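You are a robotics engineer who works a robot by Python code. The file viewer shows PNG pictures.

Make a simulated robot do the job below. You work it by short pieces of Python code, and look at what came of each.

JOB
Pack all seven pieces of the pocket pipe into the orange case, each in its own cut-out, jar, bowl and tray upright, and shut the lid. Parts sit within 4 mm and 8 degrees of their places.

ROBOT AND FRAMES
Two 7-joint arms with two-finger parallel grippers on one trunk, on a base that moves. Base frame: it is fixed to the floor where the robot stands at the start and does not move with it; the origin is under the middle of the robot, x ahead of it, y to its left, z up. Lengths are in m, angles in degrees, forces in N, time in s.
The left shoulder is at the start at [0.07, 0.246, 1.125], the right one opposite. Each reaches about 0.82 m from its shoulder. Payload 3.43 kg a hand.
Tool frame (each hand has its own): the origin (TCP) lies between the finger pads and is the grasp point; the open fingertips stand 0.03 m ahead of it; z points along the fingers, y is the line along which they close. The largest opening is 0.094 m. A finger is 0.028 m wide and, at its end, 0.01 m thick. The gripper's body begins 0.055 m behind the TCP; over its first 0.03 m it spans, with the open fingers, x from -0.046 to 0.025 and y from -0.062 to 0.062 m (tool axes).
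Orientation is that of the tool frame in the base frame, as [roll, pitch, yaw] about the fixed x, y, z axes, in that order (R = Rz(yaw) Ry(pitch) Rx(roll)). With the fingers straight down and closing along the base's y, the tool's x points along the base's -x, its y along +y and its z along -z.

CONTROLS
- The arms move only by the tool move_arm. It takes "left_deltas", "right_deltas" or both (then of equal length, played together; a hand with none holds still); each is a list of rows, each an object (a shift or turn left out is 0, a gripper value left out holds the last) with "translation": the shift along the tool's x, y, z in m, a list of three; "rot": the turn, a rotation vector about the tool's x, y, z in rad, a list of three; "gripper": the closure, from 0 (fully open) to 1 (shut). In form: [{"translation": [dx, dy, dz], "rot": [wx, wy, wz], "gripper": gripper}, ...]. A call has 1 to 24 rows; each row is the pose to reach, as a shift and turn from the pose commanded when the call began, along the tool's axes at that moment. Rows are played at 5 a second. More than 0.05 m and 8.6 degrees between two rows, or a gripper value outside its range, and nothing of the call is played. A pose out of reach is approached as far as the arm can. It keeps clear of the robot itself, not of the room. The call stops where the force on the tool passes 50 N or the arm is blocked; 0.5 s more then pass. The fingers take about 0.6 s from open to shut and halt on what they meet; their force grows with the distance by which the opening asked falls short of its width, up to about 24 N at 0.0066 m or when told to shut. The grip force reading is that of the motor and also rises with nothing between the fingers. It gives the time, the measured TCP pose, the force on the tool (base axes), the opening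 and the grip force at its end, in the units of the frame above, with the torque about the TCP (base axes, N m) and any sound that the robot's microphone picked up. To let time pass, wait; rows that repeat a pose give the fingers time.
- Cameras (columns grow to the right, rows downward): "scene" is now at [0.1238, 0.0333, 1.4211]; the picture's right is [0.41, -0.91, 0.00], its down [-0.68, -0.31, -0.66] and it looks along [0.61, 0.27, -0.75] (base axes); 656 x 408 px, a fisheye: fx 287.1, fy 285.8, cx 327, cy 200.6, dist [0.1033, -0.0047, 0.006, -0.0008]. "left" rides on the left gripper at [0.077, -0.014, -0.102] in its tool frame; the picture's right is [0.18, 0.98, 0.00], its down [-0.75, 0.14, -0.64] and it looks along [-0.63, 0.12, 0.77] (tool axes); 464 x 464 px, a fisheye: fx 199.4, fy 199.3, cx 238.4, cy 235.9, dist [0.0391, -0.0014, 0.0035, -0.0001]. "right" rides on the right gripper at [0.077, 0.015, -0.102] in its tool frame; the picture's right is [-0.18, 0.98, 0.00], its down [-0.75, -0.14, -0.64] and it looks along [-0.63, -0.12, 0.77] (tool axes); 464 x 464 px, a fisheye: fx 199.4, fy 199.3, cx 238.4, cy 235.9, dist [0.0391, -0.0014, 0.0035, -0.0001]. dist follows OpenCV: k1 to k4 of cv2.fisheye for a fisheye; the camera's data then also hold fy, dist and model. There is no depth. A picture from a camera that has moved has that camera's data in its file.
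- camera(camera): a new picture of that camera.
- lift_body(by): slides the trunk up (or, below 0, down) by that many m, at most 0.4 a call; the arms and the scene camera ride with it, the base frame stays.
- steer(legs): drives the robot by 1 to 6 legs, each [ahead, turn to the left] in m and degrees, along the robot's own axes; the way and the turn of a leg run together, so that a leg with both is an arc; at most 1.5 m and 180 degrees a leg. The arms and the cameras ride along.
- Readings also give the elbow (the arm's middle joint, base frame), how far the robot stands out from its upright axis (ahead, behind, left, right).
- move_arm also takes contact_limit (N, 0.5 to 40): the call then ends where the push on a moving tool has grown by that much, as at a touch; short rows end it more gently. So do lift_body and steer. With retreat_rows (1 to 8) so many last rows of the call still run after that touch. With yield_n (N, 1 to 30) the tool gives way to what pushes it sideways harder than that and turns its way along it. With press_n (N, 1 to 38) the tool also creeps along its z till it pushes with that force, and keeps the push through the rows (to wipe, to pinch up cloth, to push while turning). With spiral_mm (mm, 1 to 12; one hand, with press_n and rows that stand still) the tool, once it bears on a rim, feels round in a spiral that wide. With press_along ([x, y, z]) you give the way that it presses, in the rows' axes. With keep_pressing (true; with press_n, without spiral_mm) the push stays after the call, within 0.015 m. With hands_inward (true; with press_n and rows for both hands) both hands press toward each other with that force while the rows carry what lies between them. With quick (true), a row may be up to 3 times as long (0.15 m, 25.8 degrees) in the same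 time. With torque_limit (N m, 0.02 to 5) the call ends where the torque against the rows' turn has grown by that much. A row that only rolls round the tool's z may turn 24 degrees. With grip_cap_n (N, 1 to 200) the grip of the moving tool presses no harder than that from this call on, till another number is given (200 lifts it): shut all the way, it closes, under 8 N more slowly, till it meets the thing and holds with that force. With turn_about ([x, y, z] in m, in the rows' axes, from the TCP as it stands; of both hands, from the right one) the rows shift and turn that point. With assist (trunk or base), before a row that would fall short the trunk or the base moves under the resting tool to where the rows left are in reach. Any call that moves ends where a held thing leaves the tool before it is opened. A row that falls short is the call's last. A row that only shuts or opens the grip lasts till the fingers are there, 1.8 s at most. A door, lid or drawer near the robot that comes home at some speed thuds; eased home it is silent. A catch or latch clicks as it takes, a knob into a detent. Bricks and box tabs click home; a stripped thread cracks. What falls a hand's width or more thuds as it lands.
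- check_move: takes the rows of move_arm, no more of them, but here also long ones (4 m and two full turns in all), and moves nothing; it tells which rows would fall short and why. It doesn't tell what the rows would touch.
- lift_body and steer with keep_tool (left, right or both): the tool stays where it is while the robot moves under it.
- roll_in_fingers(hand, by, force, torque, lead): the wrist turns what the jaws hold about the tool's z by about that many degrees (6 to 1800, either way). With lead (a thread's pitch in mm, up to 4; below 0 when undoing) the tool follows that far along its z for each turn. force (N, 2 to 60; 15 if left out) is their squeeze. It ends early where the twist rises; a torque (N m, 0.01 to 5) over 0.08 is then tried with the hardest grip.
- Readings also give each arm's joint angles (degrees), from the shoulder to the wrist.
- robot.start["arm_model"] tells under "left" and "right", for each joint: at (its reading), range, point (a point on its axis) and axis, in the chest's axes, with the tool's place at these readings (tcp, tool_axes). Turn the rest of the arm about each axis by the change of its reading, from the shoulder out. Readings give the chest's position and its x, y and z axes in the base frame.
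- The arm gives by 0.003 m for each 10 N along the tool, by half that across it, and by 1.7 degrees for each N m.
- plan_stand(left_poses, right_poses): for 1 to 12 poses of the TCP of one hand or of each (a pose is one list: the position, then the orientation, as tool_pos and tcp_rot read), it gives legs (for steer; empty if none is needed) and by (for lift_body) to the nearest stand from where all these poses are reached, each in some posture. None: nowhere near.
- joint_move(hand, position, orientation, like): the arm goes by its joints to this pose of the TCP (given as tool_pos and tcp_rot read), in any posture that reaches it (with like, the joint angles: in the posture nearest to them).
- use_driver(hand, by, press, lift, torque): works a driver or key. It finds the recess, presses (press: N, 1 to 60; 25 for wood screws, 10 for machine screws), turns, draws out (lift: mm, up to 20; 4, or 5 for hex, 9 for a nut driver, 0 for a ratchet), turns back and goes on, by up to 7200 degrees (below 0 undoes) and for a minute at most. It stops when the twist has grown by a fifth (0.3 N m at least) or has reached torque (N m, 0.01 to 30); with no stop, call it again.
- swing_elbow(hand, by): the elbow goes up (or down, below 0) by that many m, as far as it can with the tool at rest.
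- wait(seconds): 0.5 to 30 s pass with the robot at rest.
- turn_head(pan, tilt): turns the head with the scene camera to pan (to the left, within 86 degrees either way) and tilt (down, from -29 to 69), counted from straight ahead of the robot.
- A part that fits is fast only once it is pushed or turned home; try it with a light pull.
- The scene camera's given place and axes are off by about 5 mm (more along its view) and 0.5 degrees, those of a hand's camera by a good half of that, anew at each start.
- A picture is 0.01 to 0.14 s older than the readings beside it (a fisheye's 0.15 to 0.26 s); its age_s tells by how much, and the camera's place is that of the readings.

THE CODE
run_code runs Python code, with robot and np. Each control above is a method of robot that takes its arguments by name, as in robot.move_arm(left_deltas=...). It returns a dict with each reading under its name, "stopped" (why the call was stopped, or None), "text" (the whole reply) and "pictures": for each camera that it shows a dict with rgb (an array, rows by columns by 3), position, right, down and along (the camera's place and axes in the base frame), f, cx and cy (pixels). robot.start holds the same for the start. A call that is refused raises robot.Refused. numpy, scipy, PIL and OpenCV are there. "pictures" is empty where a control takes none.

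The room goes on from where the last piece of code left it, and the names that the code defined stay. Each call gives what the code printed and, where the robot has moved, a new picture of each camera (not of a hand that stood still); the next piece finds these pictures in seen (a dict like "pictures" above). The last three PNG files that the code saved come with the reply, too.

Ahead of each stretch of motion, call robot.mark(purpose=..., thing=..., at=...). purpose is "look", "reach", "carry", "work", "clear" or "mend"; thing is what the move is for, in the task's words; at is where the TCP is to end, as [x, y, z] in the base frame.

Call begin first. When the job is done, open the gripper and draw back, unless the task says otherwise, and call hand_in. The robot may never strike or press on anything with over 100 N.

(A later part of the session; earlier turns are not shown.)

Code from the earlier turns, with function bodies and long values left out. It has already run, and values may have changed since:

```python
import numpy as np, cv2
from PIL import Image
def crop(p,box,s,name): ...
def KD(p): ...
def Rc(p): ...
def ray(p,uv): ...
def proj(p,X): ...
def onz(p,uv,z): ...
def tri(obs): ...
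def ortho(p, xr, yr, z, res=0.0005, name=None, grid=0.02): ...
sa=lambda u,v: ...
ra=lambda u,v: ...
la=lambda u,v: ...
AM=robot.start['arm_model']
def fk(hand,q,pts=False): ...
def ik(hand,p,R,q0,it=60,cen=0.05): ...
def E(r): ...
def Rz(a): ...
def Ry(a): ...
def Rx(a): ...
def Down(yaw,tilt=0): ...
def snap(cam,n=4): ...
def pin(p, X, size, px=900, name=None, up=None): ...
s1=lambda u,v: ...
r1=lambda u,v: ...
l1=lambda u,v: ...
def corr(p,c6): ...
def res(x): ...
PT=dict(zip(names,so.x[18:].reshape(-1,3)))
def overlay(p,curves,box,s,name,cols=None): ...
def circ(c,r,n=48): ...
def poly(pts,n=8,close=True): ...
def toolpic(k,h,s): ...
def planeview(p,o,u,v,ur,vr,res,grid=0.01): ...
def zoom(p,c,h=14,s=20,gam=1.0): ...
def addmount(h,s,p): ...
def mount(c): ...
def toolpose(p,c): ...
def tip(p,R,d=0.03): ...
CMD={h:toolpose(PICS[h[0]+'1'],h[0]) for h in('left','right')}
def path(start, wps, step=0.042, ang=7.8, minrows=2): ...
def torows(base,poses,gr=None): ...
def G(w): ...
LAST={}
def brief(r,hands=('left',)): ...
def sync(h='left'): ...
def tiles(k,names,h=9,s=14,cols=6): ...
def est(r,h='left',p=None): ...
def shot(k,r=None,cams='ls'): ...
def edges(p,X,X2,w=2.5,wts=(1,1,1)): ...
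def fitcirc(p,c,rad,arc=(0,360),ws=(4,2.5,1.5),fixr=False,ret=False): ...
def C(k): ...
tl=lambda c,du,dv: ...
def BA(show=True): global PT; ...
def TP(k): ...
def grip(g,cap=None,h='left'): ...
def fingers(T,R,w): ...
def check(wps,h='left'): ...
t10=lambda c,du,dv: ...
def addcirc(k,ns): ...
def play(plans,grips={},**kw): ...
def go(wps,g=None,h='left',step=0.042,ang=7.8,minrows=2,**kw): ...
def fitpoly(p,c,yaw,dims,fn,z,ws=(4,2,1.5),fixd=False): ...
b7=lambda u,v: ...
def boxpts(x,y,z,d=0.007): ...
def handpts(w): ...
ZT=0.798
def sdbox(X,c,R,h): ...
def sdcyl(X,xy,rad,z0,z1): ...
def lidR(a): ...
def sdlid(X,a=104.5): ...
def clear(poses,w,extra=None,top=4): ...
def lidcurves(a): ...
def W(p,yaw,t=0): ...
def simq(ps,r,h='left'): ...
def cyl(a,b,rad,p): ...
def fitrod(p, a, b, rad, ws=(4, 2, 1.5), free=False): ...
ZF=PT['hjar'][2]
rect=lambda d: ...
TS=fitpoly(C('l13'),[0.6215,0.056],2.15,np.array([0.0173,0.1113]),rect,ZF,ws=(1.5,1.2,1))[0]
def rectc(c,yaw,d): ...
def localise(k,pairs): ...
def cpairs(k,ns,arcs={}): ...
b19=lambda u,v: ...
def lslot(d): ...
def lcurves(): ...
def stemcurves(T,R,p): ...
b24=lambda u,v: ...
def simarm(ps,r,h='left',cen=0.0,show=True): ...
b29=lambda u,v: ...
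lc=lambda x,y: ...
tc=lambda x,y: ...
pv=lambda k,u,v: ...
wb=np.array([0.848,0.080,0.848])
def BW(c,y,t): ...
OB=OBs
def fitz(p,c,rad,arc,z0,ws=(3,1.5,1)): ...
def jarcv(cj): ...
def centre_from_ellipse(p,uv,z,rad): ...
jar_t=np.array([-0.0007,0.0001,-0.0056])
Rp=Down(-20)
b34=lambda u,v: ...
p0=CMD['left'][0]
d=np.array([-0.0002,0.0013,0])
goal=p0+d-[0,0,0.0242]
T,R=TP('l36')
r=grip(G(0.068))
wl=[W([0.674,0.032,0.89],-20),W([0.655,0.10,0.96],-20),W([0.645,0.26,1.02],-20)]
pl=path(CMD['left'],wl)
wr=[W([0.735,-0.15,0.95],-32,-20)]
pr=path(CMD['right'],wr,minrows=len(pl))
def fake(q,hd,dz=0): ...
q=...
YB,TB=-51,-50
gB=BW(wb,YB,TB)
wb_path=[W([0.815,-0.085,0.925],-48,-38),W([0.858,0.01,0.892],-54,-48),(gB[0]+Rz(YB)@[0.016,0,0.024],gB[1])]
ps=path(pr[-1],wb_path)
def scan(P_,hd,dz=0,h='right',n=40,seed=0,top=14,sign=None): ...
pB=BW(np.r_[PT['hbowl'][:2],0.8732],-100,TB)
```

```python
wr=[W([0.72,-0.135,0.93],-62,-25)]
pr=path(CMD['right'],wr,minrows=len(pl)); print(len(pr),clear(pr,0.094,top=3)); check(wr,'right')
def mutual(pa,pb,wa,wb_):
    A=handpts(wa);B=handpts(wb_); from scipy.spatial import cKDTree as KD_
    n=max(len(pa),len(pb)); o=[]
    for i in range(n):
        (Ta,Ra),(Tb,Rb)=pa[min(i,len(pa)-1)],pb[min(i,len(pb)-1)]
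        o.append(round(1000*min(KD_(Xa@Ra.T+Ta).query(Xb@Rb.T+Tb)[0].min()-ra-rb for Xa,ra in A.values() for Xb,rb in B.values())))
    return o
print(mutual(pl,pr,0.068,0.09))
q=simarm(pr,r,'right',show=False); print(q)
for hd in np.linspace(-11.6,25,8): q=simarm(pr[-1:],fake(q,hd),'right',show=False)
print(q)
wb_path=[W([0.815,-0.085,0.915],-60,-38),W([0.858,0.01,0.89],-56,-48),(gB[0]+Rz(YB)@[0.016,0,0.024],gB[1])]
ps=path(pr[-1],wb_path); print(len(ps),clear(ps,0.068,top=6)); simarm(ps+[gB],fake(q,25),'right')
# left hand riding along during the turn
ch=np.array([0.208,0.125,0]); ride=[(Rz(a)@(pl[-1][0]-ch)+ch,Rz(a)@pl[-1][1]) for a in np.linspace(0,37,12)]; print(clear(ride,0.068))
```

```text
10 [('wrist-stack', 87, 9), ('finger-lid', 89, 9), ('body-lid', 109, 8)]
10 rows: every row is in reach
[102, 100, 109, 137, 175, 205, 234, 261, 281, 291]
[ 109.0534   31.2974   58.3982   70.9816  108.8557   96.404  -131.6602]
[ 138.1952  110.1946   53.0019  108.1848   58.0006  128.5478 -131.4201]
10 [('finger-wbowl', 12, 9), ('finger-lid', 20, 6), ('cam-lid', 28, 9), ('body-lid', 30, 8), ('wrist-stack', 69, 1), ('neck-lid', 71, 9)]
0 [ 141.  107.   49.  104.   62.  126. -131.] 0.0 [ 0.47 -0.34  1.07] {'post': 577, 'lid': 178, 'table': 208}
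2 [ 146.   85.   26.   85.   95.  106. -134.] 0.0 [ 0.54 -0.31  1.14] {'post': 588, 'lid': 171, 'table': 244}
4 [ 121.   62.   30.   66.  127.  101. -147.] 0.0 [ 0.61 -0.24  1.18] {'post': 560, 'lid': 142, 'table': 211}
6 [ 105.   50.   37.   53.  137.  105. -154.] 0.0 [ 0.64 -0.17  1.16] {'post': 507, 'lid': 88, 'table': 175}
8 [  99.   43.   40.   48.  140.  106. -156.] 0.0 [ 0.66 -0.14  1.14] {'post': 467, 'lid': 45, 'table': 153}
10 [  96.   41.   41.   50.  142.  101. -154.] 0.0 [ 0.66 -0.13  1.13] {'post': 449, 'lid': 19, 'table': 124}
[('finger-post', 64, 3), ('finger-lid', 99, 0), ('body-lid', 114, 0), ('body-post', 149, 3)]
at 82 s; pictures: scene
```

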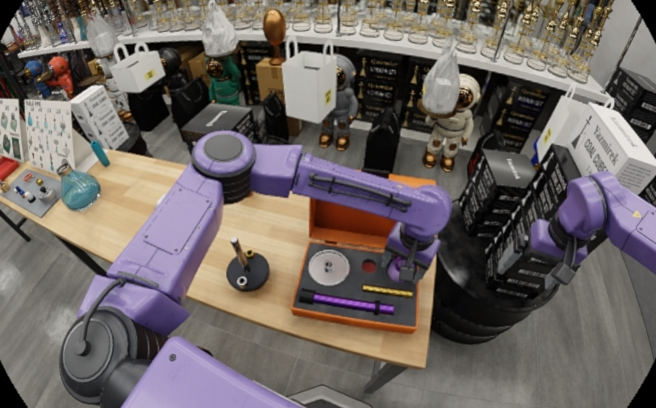

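```python
robot.mark(purpose='clear',thing='jar',at=pl[-1][0].tolist())
r=play({'left':pl,'right':pr},{'right':G(0.068)})
assert not r['stopped'] and not any('out of reach' in k for k in r)
shot('38',r,'lsr')
robot.mark(purpose='reach',thing='bowl',at=gB[0].tolist())
r=robot.steer(legs=[[0.0,37]],keep_tool='right'); LAST['r']=r
print(r['text'])
shot('39',r,'lsr')
overlay(C('l38'),[],(60,50,260,200),6,'a.png');
```

```text
left t 84.4 stop None pos [0.6449, 0.261, 1.0505] rot [179.9, 0.1, 159.7] F [-0.6, 0.2, 0.2] T [0.01, -0.03, -0.01] w 0.0683 gf 0.1 
    q [119.3, 63.7, 78.9, 123.7, -31.6, -117.5, 90.5] elb [0.5098, 0.5674, 1.1972] chest [0.2099, 0.1249, 1.1285]
    cam-based [0.6447 0.2617 1.0523] minus cmd [-0.3  1.7  2.3] [ 0.06 -0.26 -0.27]
right t 84.4 stop None pos [0.7257, -0.1457, 0.9559] rot [-179.7, -25.1, 118.2] F [0.0, 0.1, 0.3] T [0.01, 0.01, 0.01] w 0.0679 gf 0.0 
    q [109.1, 31.4, 58.4, 71.2, 108.6, 96.7, -131.9] elb [0.4493, -0.3068, 1.1974] chest [0.2099, 0.1249, 1.1285]
    cam-based [ 0.7237 -0.1458  0.9577] minus cmd [-2.3  0.3  0.5] [-0.21  0.27  0.31]
time: 90.4
left_tool_pos: [0.4734, 0.4952, 1.0503]
left_tcp_rot: [179.9, 0.0, -162.6]
left_force: [-0.2, 0.1, -0.1]
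left_torque: [0.01, -0.01, -0.01]
left_width: 0.0683
left_grasp_force: 0.1
left_joint angles: [120.2, 63.5, 77.7, 123.7, -31.6, -116.8, 90.4]
left_elbow: [0.184, 0.6564, 1.2036]
right_tool_pos: [0.7268, -0.146, 0.9565]
right_tcp_rot: [180.0, -25.1, 118.5]
right_force: [0.0, -0.7, -0.5]
right_torque: [-0.02, -0.04, 0.0]
right_width: 0.0679
right_grasp_force: 0.0
right_joint angles: [131.0, 109.9, 58.6, 108.6, 61.4, 125.7, -130.7]
right_elbow: [0.4562, -0.3399, 1.0672]
trunk travel left (down, up): [-0.708, 0.132]
robot x, y, heading: [0.209, 0.1195, 25.5]
stands out: [0.456, 0.272, 0.561, 0.608]
chest position: [0.2097, 0.125, 1.1285]
chest axes: [[0.9021, 0.4316, -0.0002], [-0.4316, 0.9021, 0.0001], [0.0002, -0.0001, 1.0]]
head pan, tilt: [24.2, 48.4]
at 90 s; pictures: scene, right, left, a.png
```

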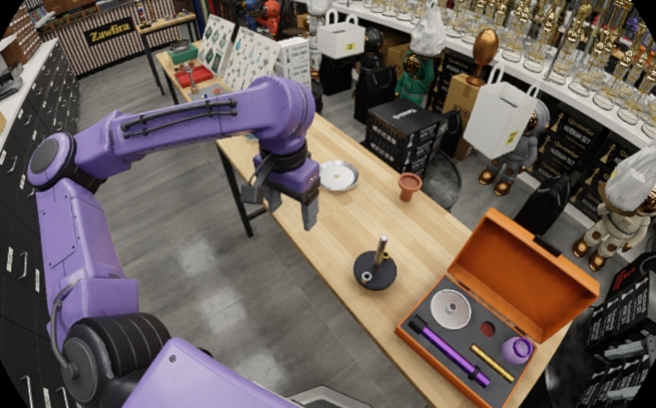

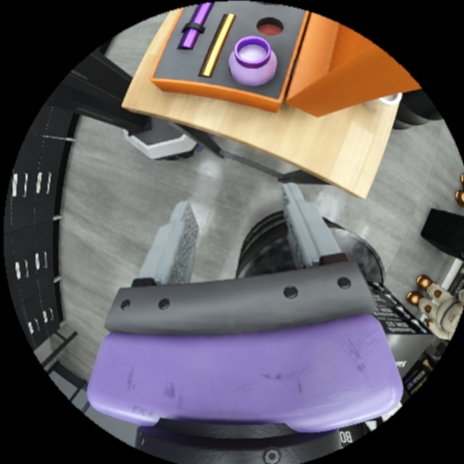

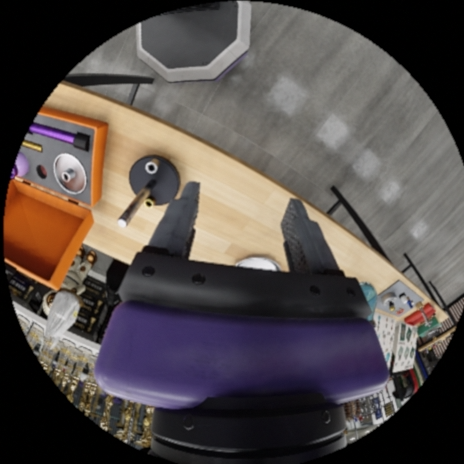

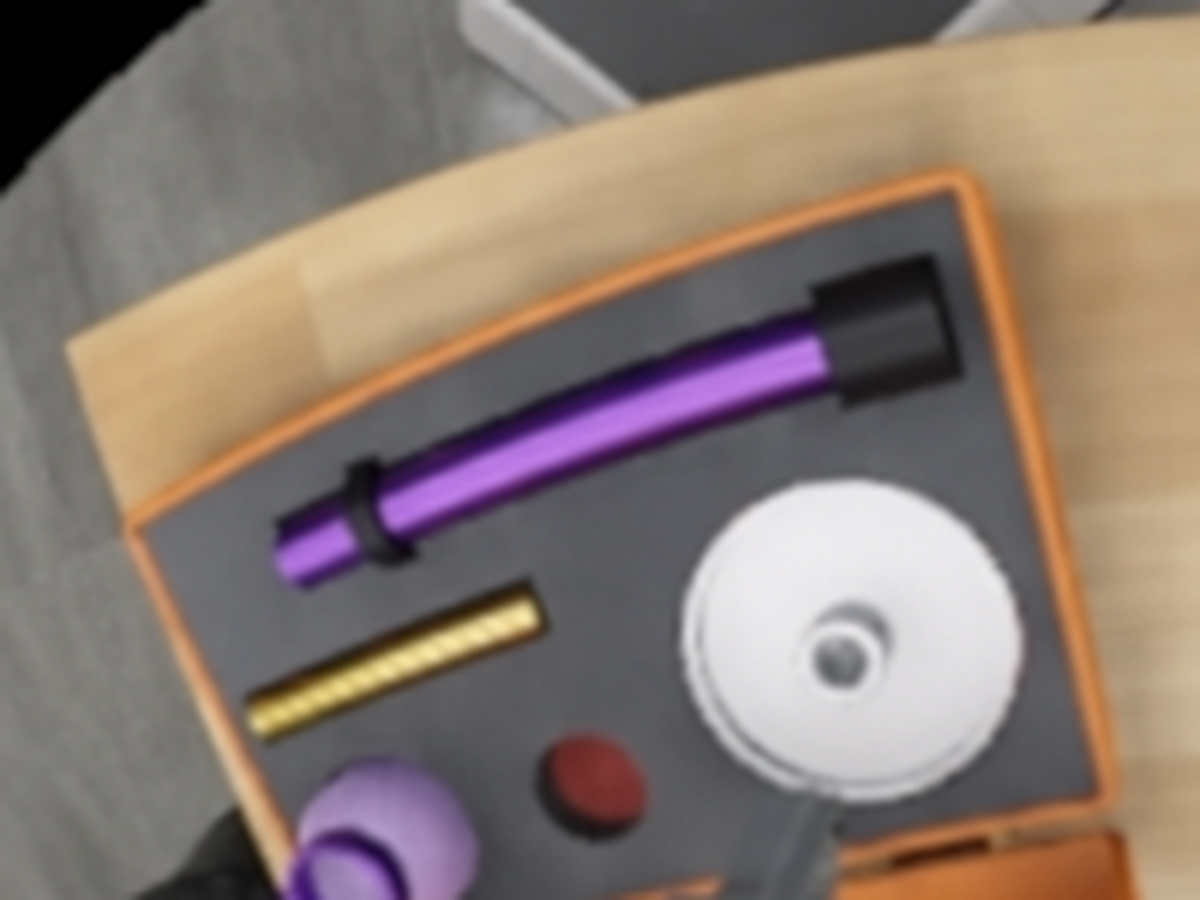

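```python
for h in('left','right'):
    T,R,a=est(r,h); CMD[h]=(np.mean(a,0),R); print(h,a)
cv=lidcurves(104.5)+[circ(wb,0.026),circ(PT['hbowl'],0.018),circ(PT['hjar']+[0,0,0.039],0.0197),rectc(TS,2.25,(0.0178,0.1114))]
overlay(C('r39'),cv,(140,0,440,170),4.6,'a.png');overlay(C('s39'),cv,(385,190,615,408),5,'b.png');
ps=path(CMD['right'],wb_path); print(len(ps),clear(ps,0.068,top=6)); check(wb_path+[gB],'right'); simarm(ps+[gB],r,'right')
```

```text
left (array([0.4747, 0.496 , 1.0497]), array([0.4734, 0.4952, 1.0503]), array([0.4751, 0.4956, 1.0504]))
right (array([ 0.7246, -0.1459,  0.9556]), array([ 0.7268, -0.146 ,  0.9565]), array([ 0.7267, -0.1459,  0.9568]))
10 [('finger-wbowl', 12, 9), ('finger-lid', 20, 6), ('cam-lid', 28, 9), ('body-lid', 30, 8), ('wrist-stack', 69, 1), ('neck-lid', 71, 9)]
10 rows: every row is in reach
0 [ 133.  107.   55.  105.   65.  124. -131.] 0.0 [ 0.47 -0.34  1.08] {'post': 577, 'lid': 178, 'table': 217}
2 [ 136.   88.   38.   86.   90.  109. -134.] 0.0 [ 0.54 -0.31  1.13] {'post': 587, 'lid': 170, 'table': 244}
4 [ 119.   66.   36.   67.  121.  102. -145.] 0.0 [ 0.61 -0.24  1.17] {'post': 562, 'lid': 142, 'table': 211}
6 [ 104.   53.   42.   55.  133.  105. -152.] 0.0 [ 0.65 -0.18  1.15] {'post': 510, 'lid': 90, 'table': 175}
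8 [  98.   46.   44.   50.  136.  105. -154.] 0.0 [ 0.66 -0.15  1.14] {'post': 472, 'lid': 47, 'table': 153}
10 [  95.   44.   45.   51.  139.  100. -152.] 0.0 [ 0.66 -0.14  1.13] {'post': 452, 'lid': 21, 'table': 124}
at 90 s; pictures: scene, a.png, b.png
```

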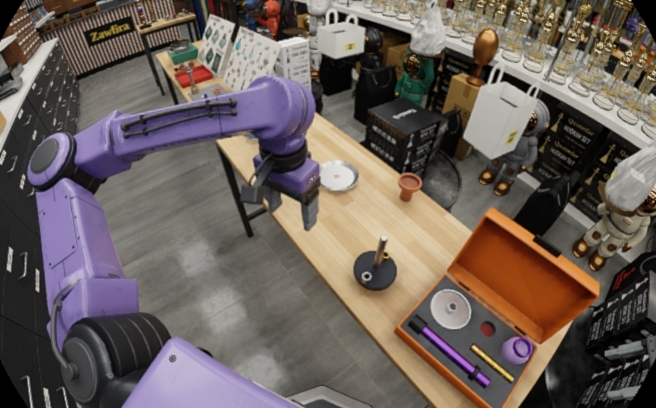

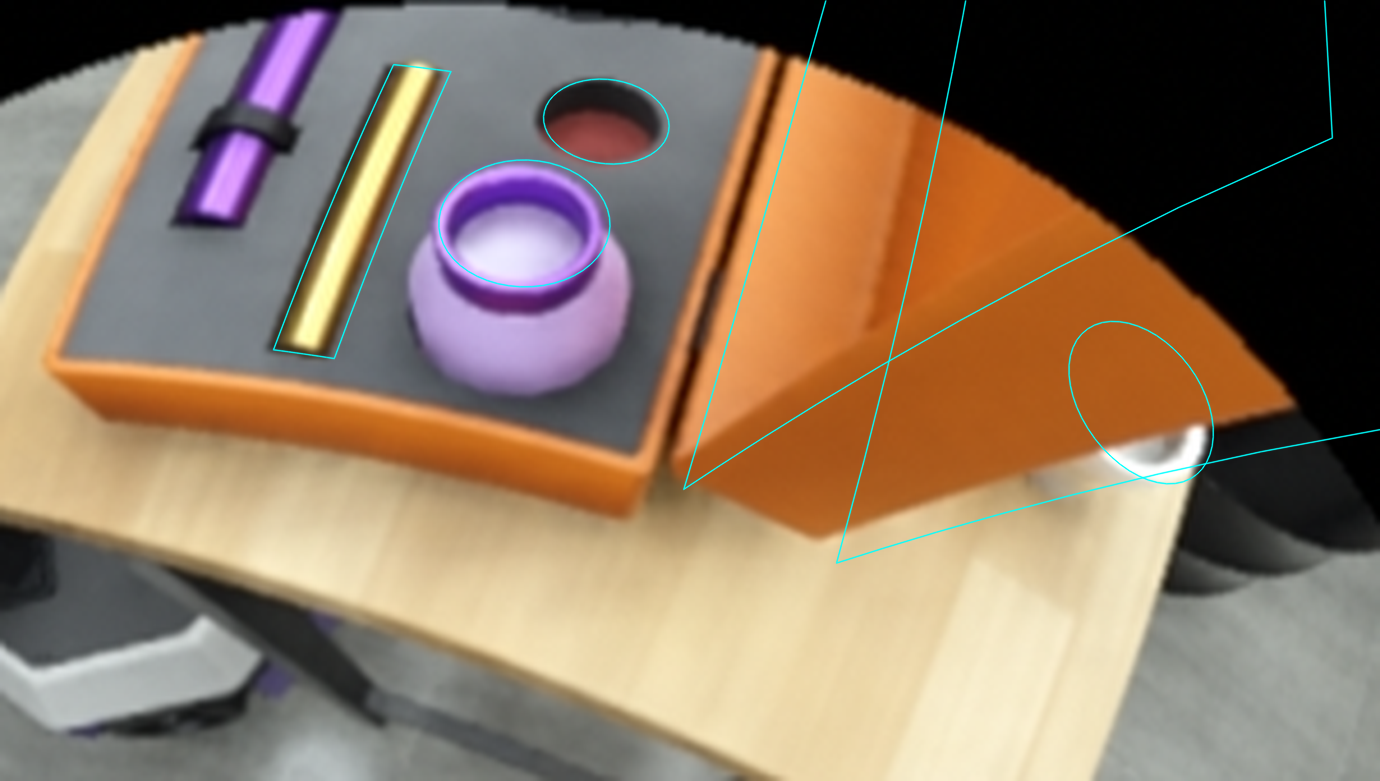

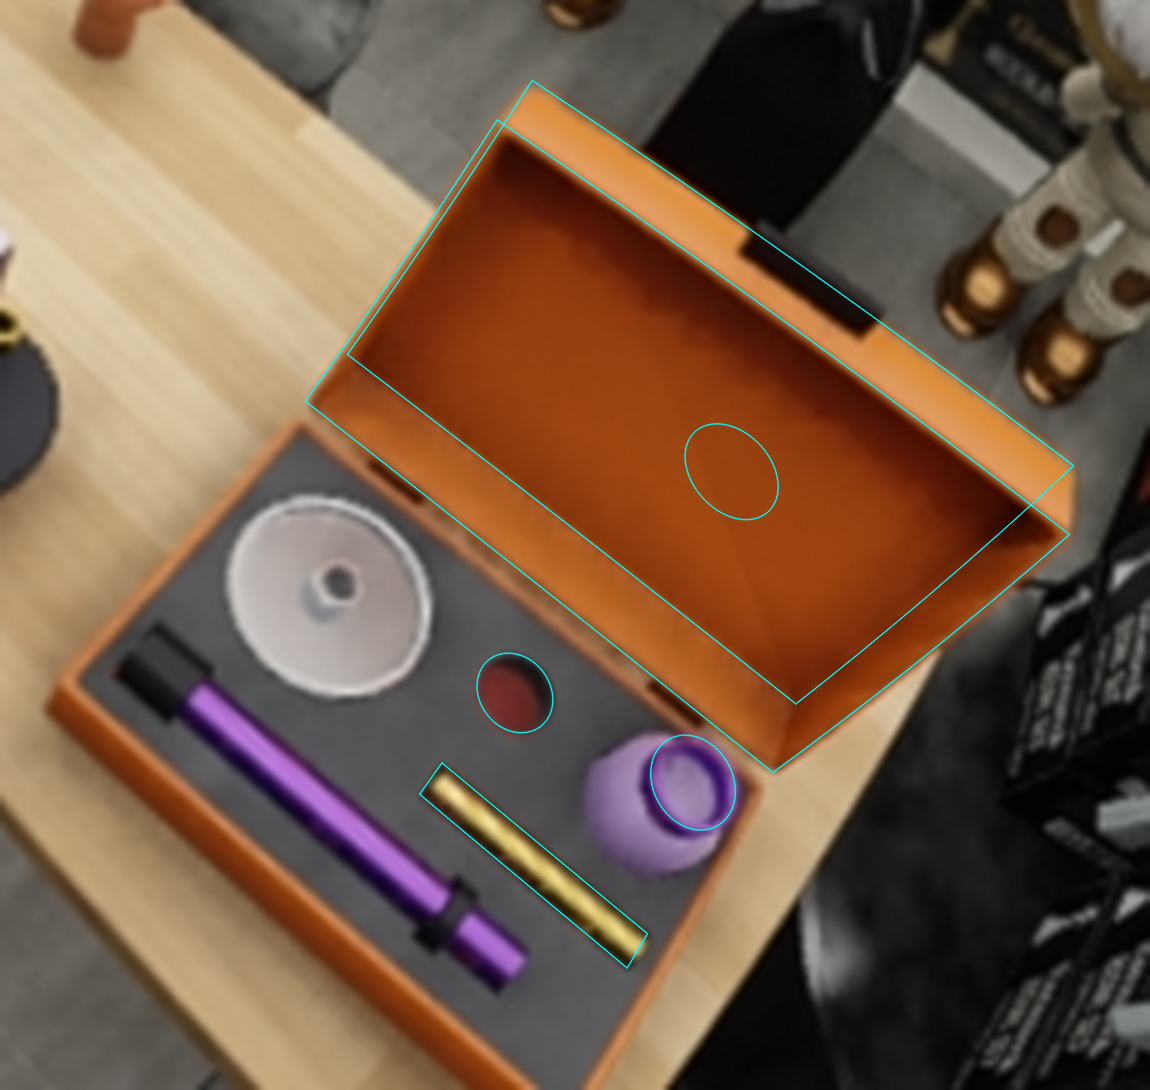

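```python
robot.mark(purpose='reach',thing='bowl',at=gB[0].tolist())
robot.turn_head(pan=-25,tilt=48)
r=go(wb_path,h='right')
shot('40',r,'sr')
T,R=TP('r40')
cv=[circ(wb,0.026),circ([wb[0],wb[1],0.799],0.0165)]+fingers(T,R,r['right_width'])
Image.fromarray(np.hstack([overlay(C('r40'),x,(165,120,315,260),4.7,None) for x in(cv,[])])).save('a.png')
overlay(C('s40'),[],(230,90,560,350),4,'b.png');
```

```text
10 rows: every row is in reach
right t 94.6 stop None pos [0.8666, 0.0561, 0.8857] rot [179.5, -50.0, 129.1] F [-0.3, 0.5, 1.0] T [0.02, 0.05, 0.0] w 0.0679 gf 0.1 
    q [95.9, 45.5, 48.4, 49.0, 133.4, 105.3, -153.0] elb [0.6593, -0.1457, 1.132] chest [0.2096, 0.125, 1.1285]
    cam-based [0.8669 0.0562 0.8843] minus cmd [ 0.1 -0.5 -0. ] [ 0.14 -0.19 -0.19]
at 95 s; pictures: scene, right, a.png, b.png
```

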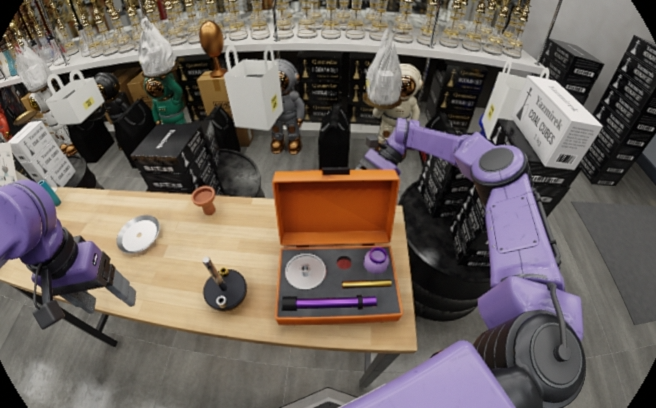

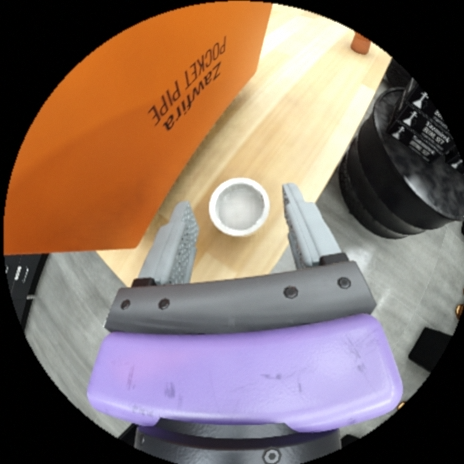

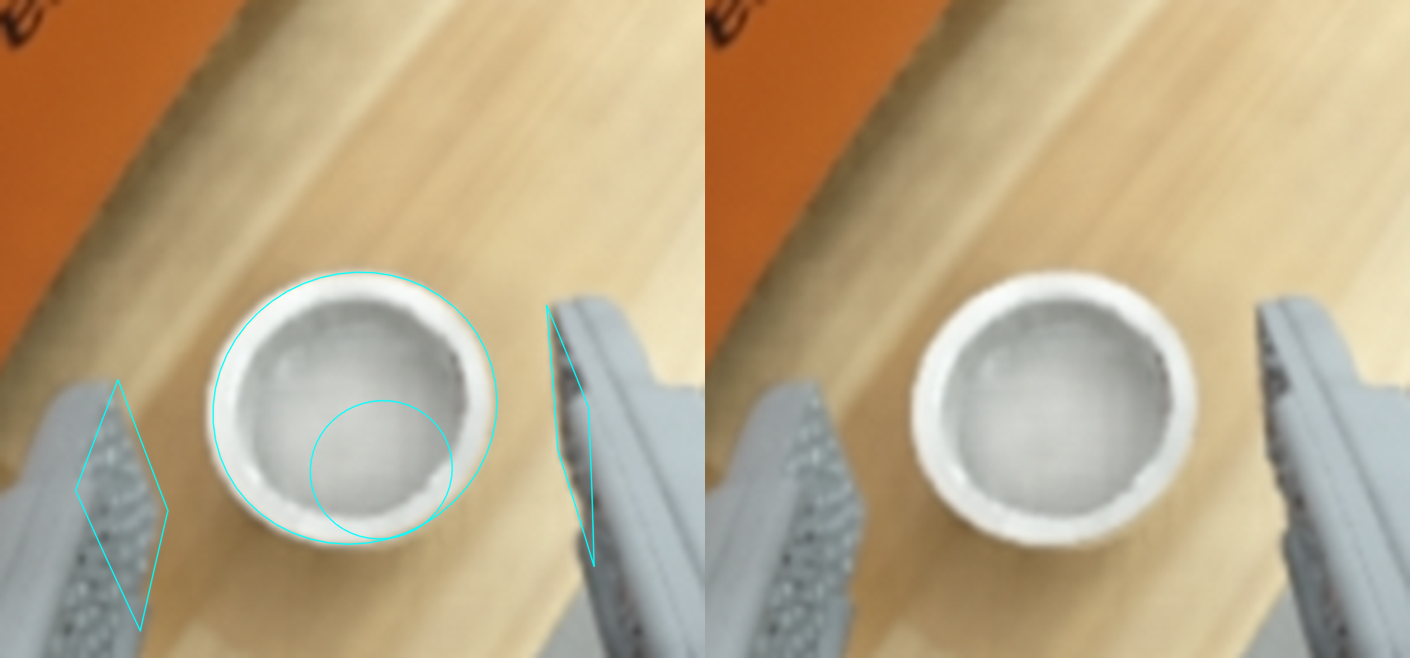

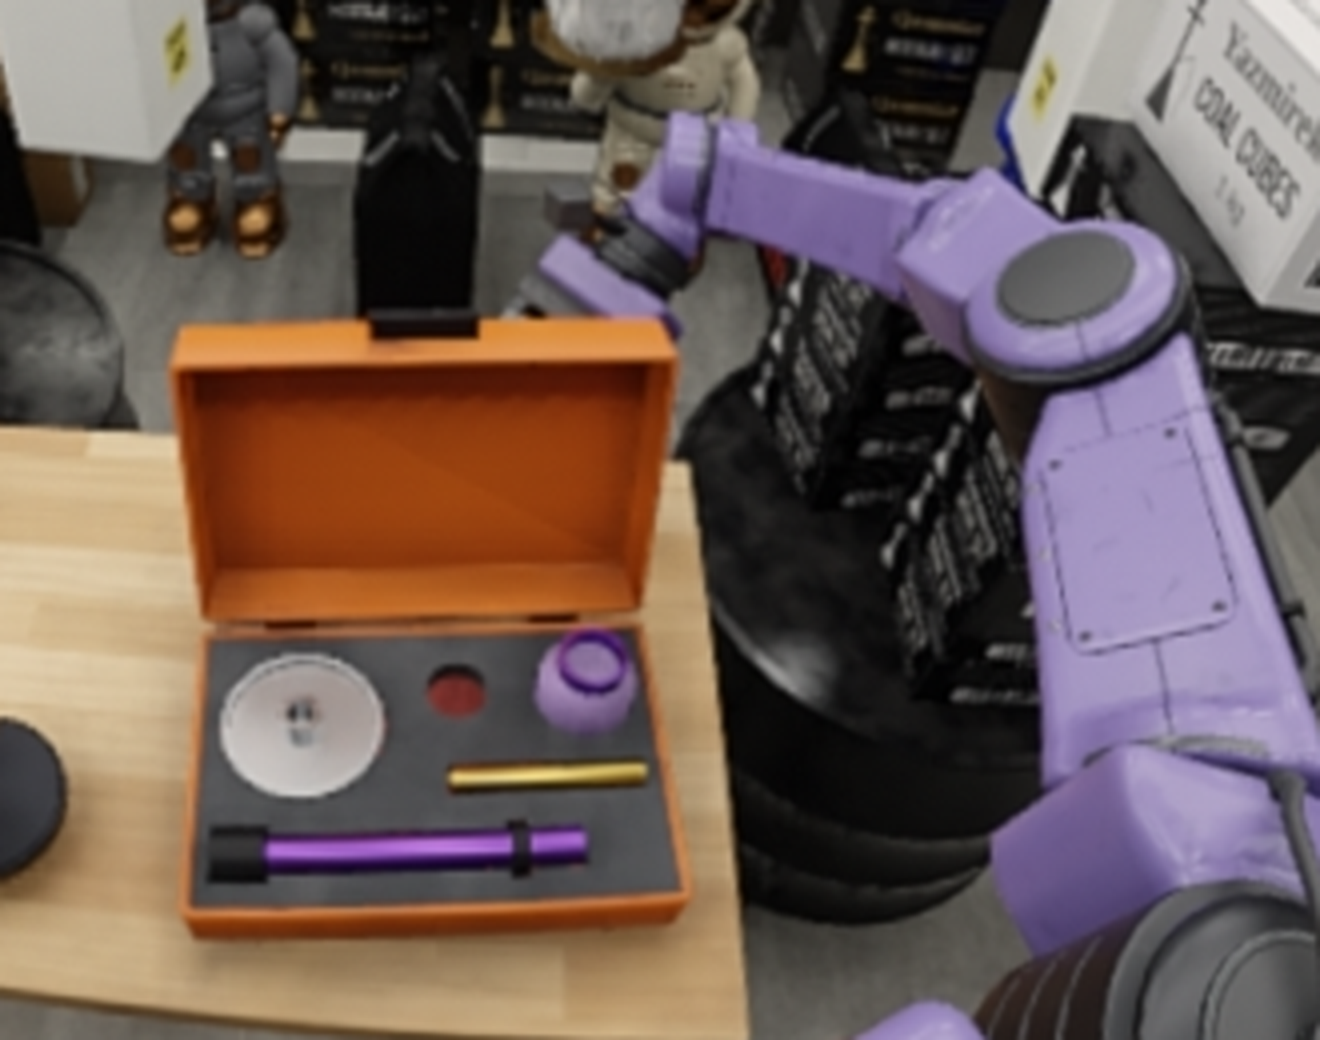

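```python
c,rad,m=fitcirc(C('r40'),wb,0.026,ws=(2.5,1.5,1)); print(c,rad,m)
off=CMD['right'][0]-T; off[2]=0
gB=BW(c+off,YB,TB); RB=gB[1]
robot.mark(purpose='reach',thing='bowl',at=gB[0].tolist())
ps=path(CMD['right'],[gB],step=0.022); assert check([gB],'right')
r=play({'right':ps+[ps[-1]]},{'right':[None]*len(ps)+[1.0]},grip_cap_n=14)
shot('41',r,'sr')
T,R=TP('r41')
c,rad,m=fitcirc(C('r41'),c,0.026,arc=((-110,10),(70,190)),ws=(3,1.5,1)); print(c,rad,m)
c2,rad2,m=fitcirc(C('r41'),c,0.021,ws=(2,1.5,1)); print(c2,rad2,m)
bowl_t=R.T@(c-T); print(bowl_t)
Image.fromarray(np.hstack([overlay(C('r41'),x,(165,140,315,280),4.7,None) for x in([circ(c,rad),circ(c2,rad2)]+fingers(T,R,r['right_width']),[])])).save('a.png')
up_t=RB.T@[0,0,1.]
bowl_pts=(bowl_t+np.vstack([circ([0,0,-z],rr) for z,rr in((0,.026),(.011,.026),(.03,.0165),(.049,.0165))])@RB,0)
OB.pop('wbowl')
Rp=Down(-100,TB); hovp=np.r_[PT['hbowl'][:2],ZF+0.049+0.009]-Rp@bowl_t
def BP(p,y): R=Down(y,TB); return (np.array(p)-R@bowl_t,R)
wp=[BP([0.853,0.065,0.88],-53),BP([0.855,-0.02,0.915],-62),BP([0.79,-0.075,0.94],-78),BP([0.69,-0.045,0.955],-92),BP([0.668,0.06,0.95],-98),BP([0.676,0.101,0.92],-100),(hovp,Rp)]
ps=path(CMD['right'],wp); print(len(ps),clear(ps,0.052,bowl_pts,top=9)); check(wp+[(hovp-[0,0,0.024],Rp)],'right'); simarm(ps+[(hovp-[0,0,0.024],Rp)],r,'right')
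```

```text
[0.8471 0.0795 0.848 ] 0.026124874453693766 0.09553196087187144
3 rows: every row is in reach
right t 96.9 stop None pos [0.8556, 0.0692, 0.8617] rot [179.8, -50.0, 129.1] F [-0.4, -0.6, 0.8] T [-0.05, 0.02, 0.04] w 0.0503 gf 13.7 
    q [93.8, 45.8, 49.5, 52.1, 135.2, 99.9, -150.6] elb [0.6586, -0.1461, 1.1237] chest [0.2096, 0.1251, 1.1285]
    cam-based [0.8544 0.0681 0.8612] minus cmd [-1.4 -1.   0.9] [ 0.02 -0.08 -0.16]
[0.845  0.0791 0.848 ] 0.026172862113114 0.12020741743443347
[0.8458 0.0794 0.848 ] 0.021024330230360433 0.21504322006844545
[-0.0008 -0.0004  0.0196]
15 [('held-case', 10, 14), ('finger-lid', 16, 2), ('cam-lid', 17, 0), ('body-lid', 19, 1), ('held-jar', 20, 11), ('held-lid', 29, 3), ('body-jar', 32, 14), ('finger-jar', 37, 14), ('finger-case', 43, 14)]
16 rows: every row is in reach
0 [  96.   47.   49.   53.  134.  101. -150.] 0.0 [ 0.66 -0.15  1.13] {'post': 461, 'lid': 31, 'table': 140}
2 [ 105.   58.   47.   60.  131.  101. -145.] 0.0 [ 0.64 -0.2   1.15] {'post': 517, 'lid': 92, 'table': 180}
4 [ 118.   75.   43.   73.  124.   97. -134.] 0.0 [ 0.58 -0.28  1.15] {'post': 579, 'lid': 156, 'table': 205}
6 [ 133.  107.   48.  100.   99.   96. -108.] 0.0 [ 0.47 -0.34  1.07] {'post': 582, 'lid': 173, 'table': 214}
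8 [129. 127.  58. 125.  88.  93. -88.] 0.0 [ 0.39 -0.34  1.02] {'post': 540, 'lid': 171, 'table': 162}
10 [132. 126.  50. 138.  82.  78. -65.] 0.0 [ 0.4  -0.33  1.01] {'post': 460, 'lid': 129, 'table': 154}
12 [140. 115.  32. 139.  75.  60. -44.] 0.0 [ 0.45 -0.33  1.03] {'post': 388, 'lid': 88, 'table': 173}
14 [141. 112.  24. 137.  74.  53. -42.] 0.0 [ 0.46 -0.33  1.04] {'post': 373, 'lid': 75, 'table': 174}
15 [142. 112.  19. 135.  73.  49. -43.] 0.0 [ 0.46 -0.33  1.03] {'post': 369, 'lid': 70, 'table': 150}
at 97 s; pictures: scene, right, a.png
```

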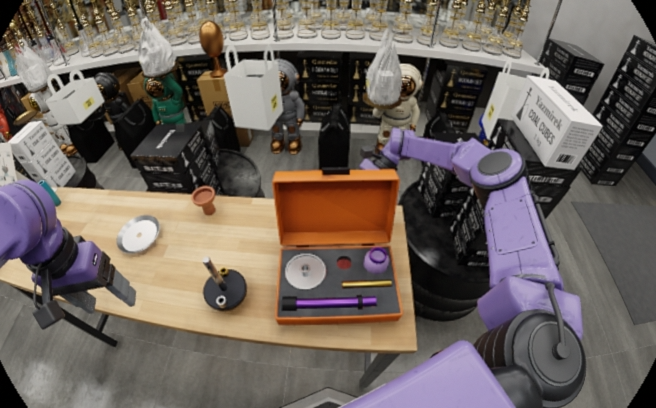

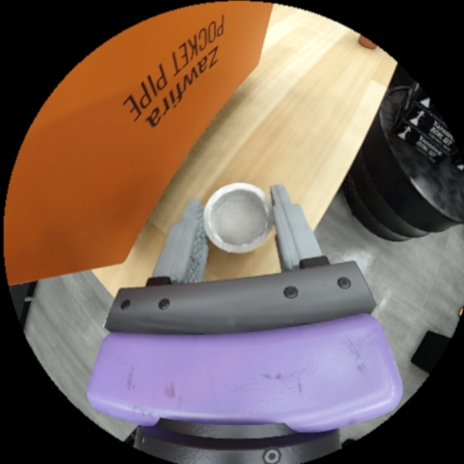

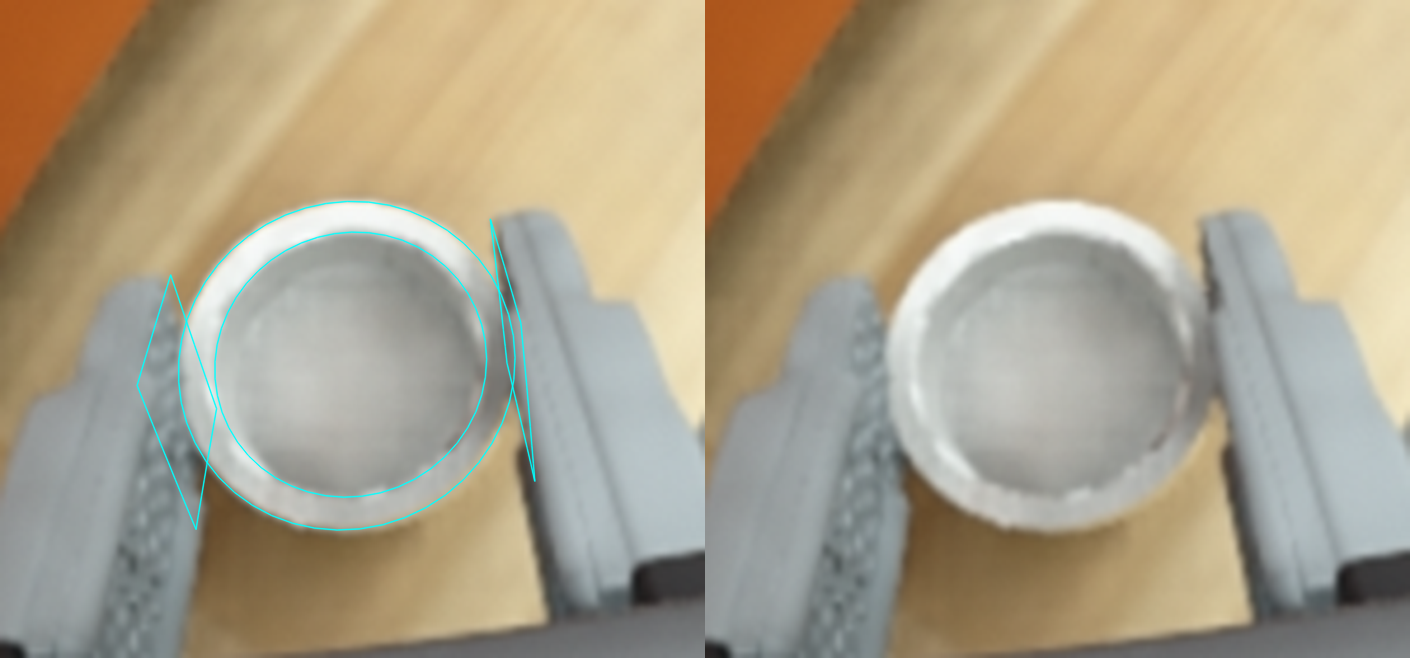

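```python
bowl_t=R.T@((c+c2)/2-T)
hovp=np.r_[PT['hbowl'][:2],ZF+0.049+0.009]-Rp@bowl_t
wp=[BP([0.855,0.064,0.88],-53),BP([0.862,-0.025,0.915],-62),BP([0.792,-0.085,0.94],-78),BP([0.69,-0.048,0.957],-92),BP([0.668,0.06,0.953],-98),BP([0.676,0.101,0.92],-100),(hovp,Rp)]
ps=path(CMD['right'],wp,step=0.038); print(len(ps),clear(ps,0.052,bowl_pts,top=9))
robot.mark(purpose='carry',thing='bowl',at=(hovp-[0,0,0.024]).tolist())
r=go(wp,h='right',step=0.038)
shot('42',r,'srl')
T,R=TP('r42'); cb=T+R@bowl_t
cv=[circ(cb,0.026),circ(cb-0.049*R@up_t,0.0165),circ(PT['hbowl'],0.018),rectc(TS,2.3,(0.0178,0.1114)),circ(PT['htray'],0.047)]+lcurves()
overlay(C('r42'),cv,(70,40,350,300),4.5,'a.png')
Image.fromarray(np.vstack([np.hstack([overlay(C('s42'),x,(315,220,385,280),9,None) for x in(cv[:3],[])]),np.hstack([overlay(C('l42'),x,(5,150,75,210),9,None) for x in(cv[:3],[])])])).save('b.png')
overlay(C('r42'),[],(70,40,350,300),4.5,'c.png');
```

```text
17 [('held-case', 10, 16), ('cam-lid', 17, 0), ('finger-lid', 21, 3), ('held-jar', 22, 13), ('body-lid', 23, 1), ('body-jar', 32, 16), ('held-lid', 34, 3), ('finger-jar', 37, 16), ('finger-case', 43, 16)]
16 rows: every row is in reach
right t 100.7 stop None pos [0.6751, 0.0919, 0.911] rot [179.9, -50.0, 80.1] F [0.8, 0.0, -0.9] T [0.01, 0.05, -0.02] w 0.0503 gf 13.6 
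    q [137.2, 108.8, 27.4, 136.8, 76.5, 48.9, -40.8] elb [0.4652, -0.3329, 1.051] chest [0.2099, 0.1251, 1.1287]
    cam-based [0.6739 0.0904 0.9115] minus cmd [-0.9 -0.3  1.2] [ 0.04 -0.18 -0.1 ]
at 101 s; pictures: scene, right, a.png, b.png, c.png
```

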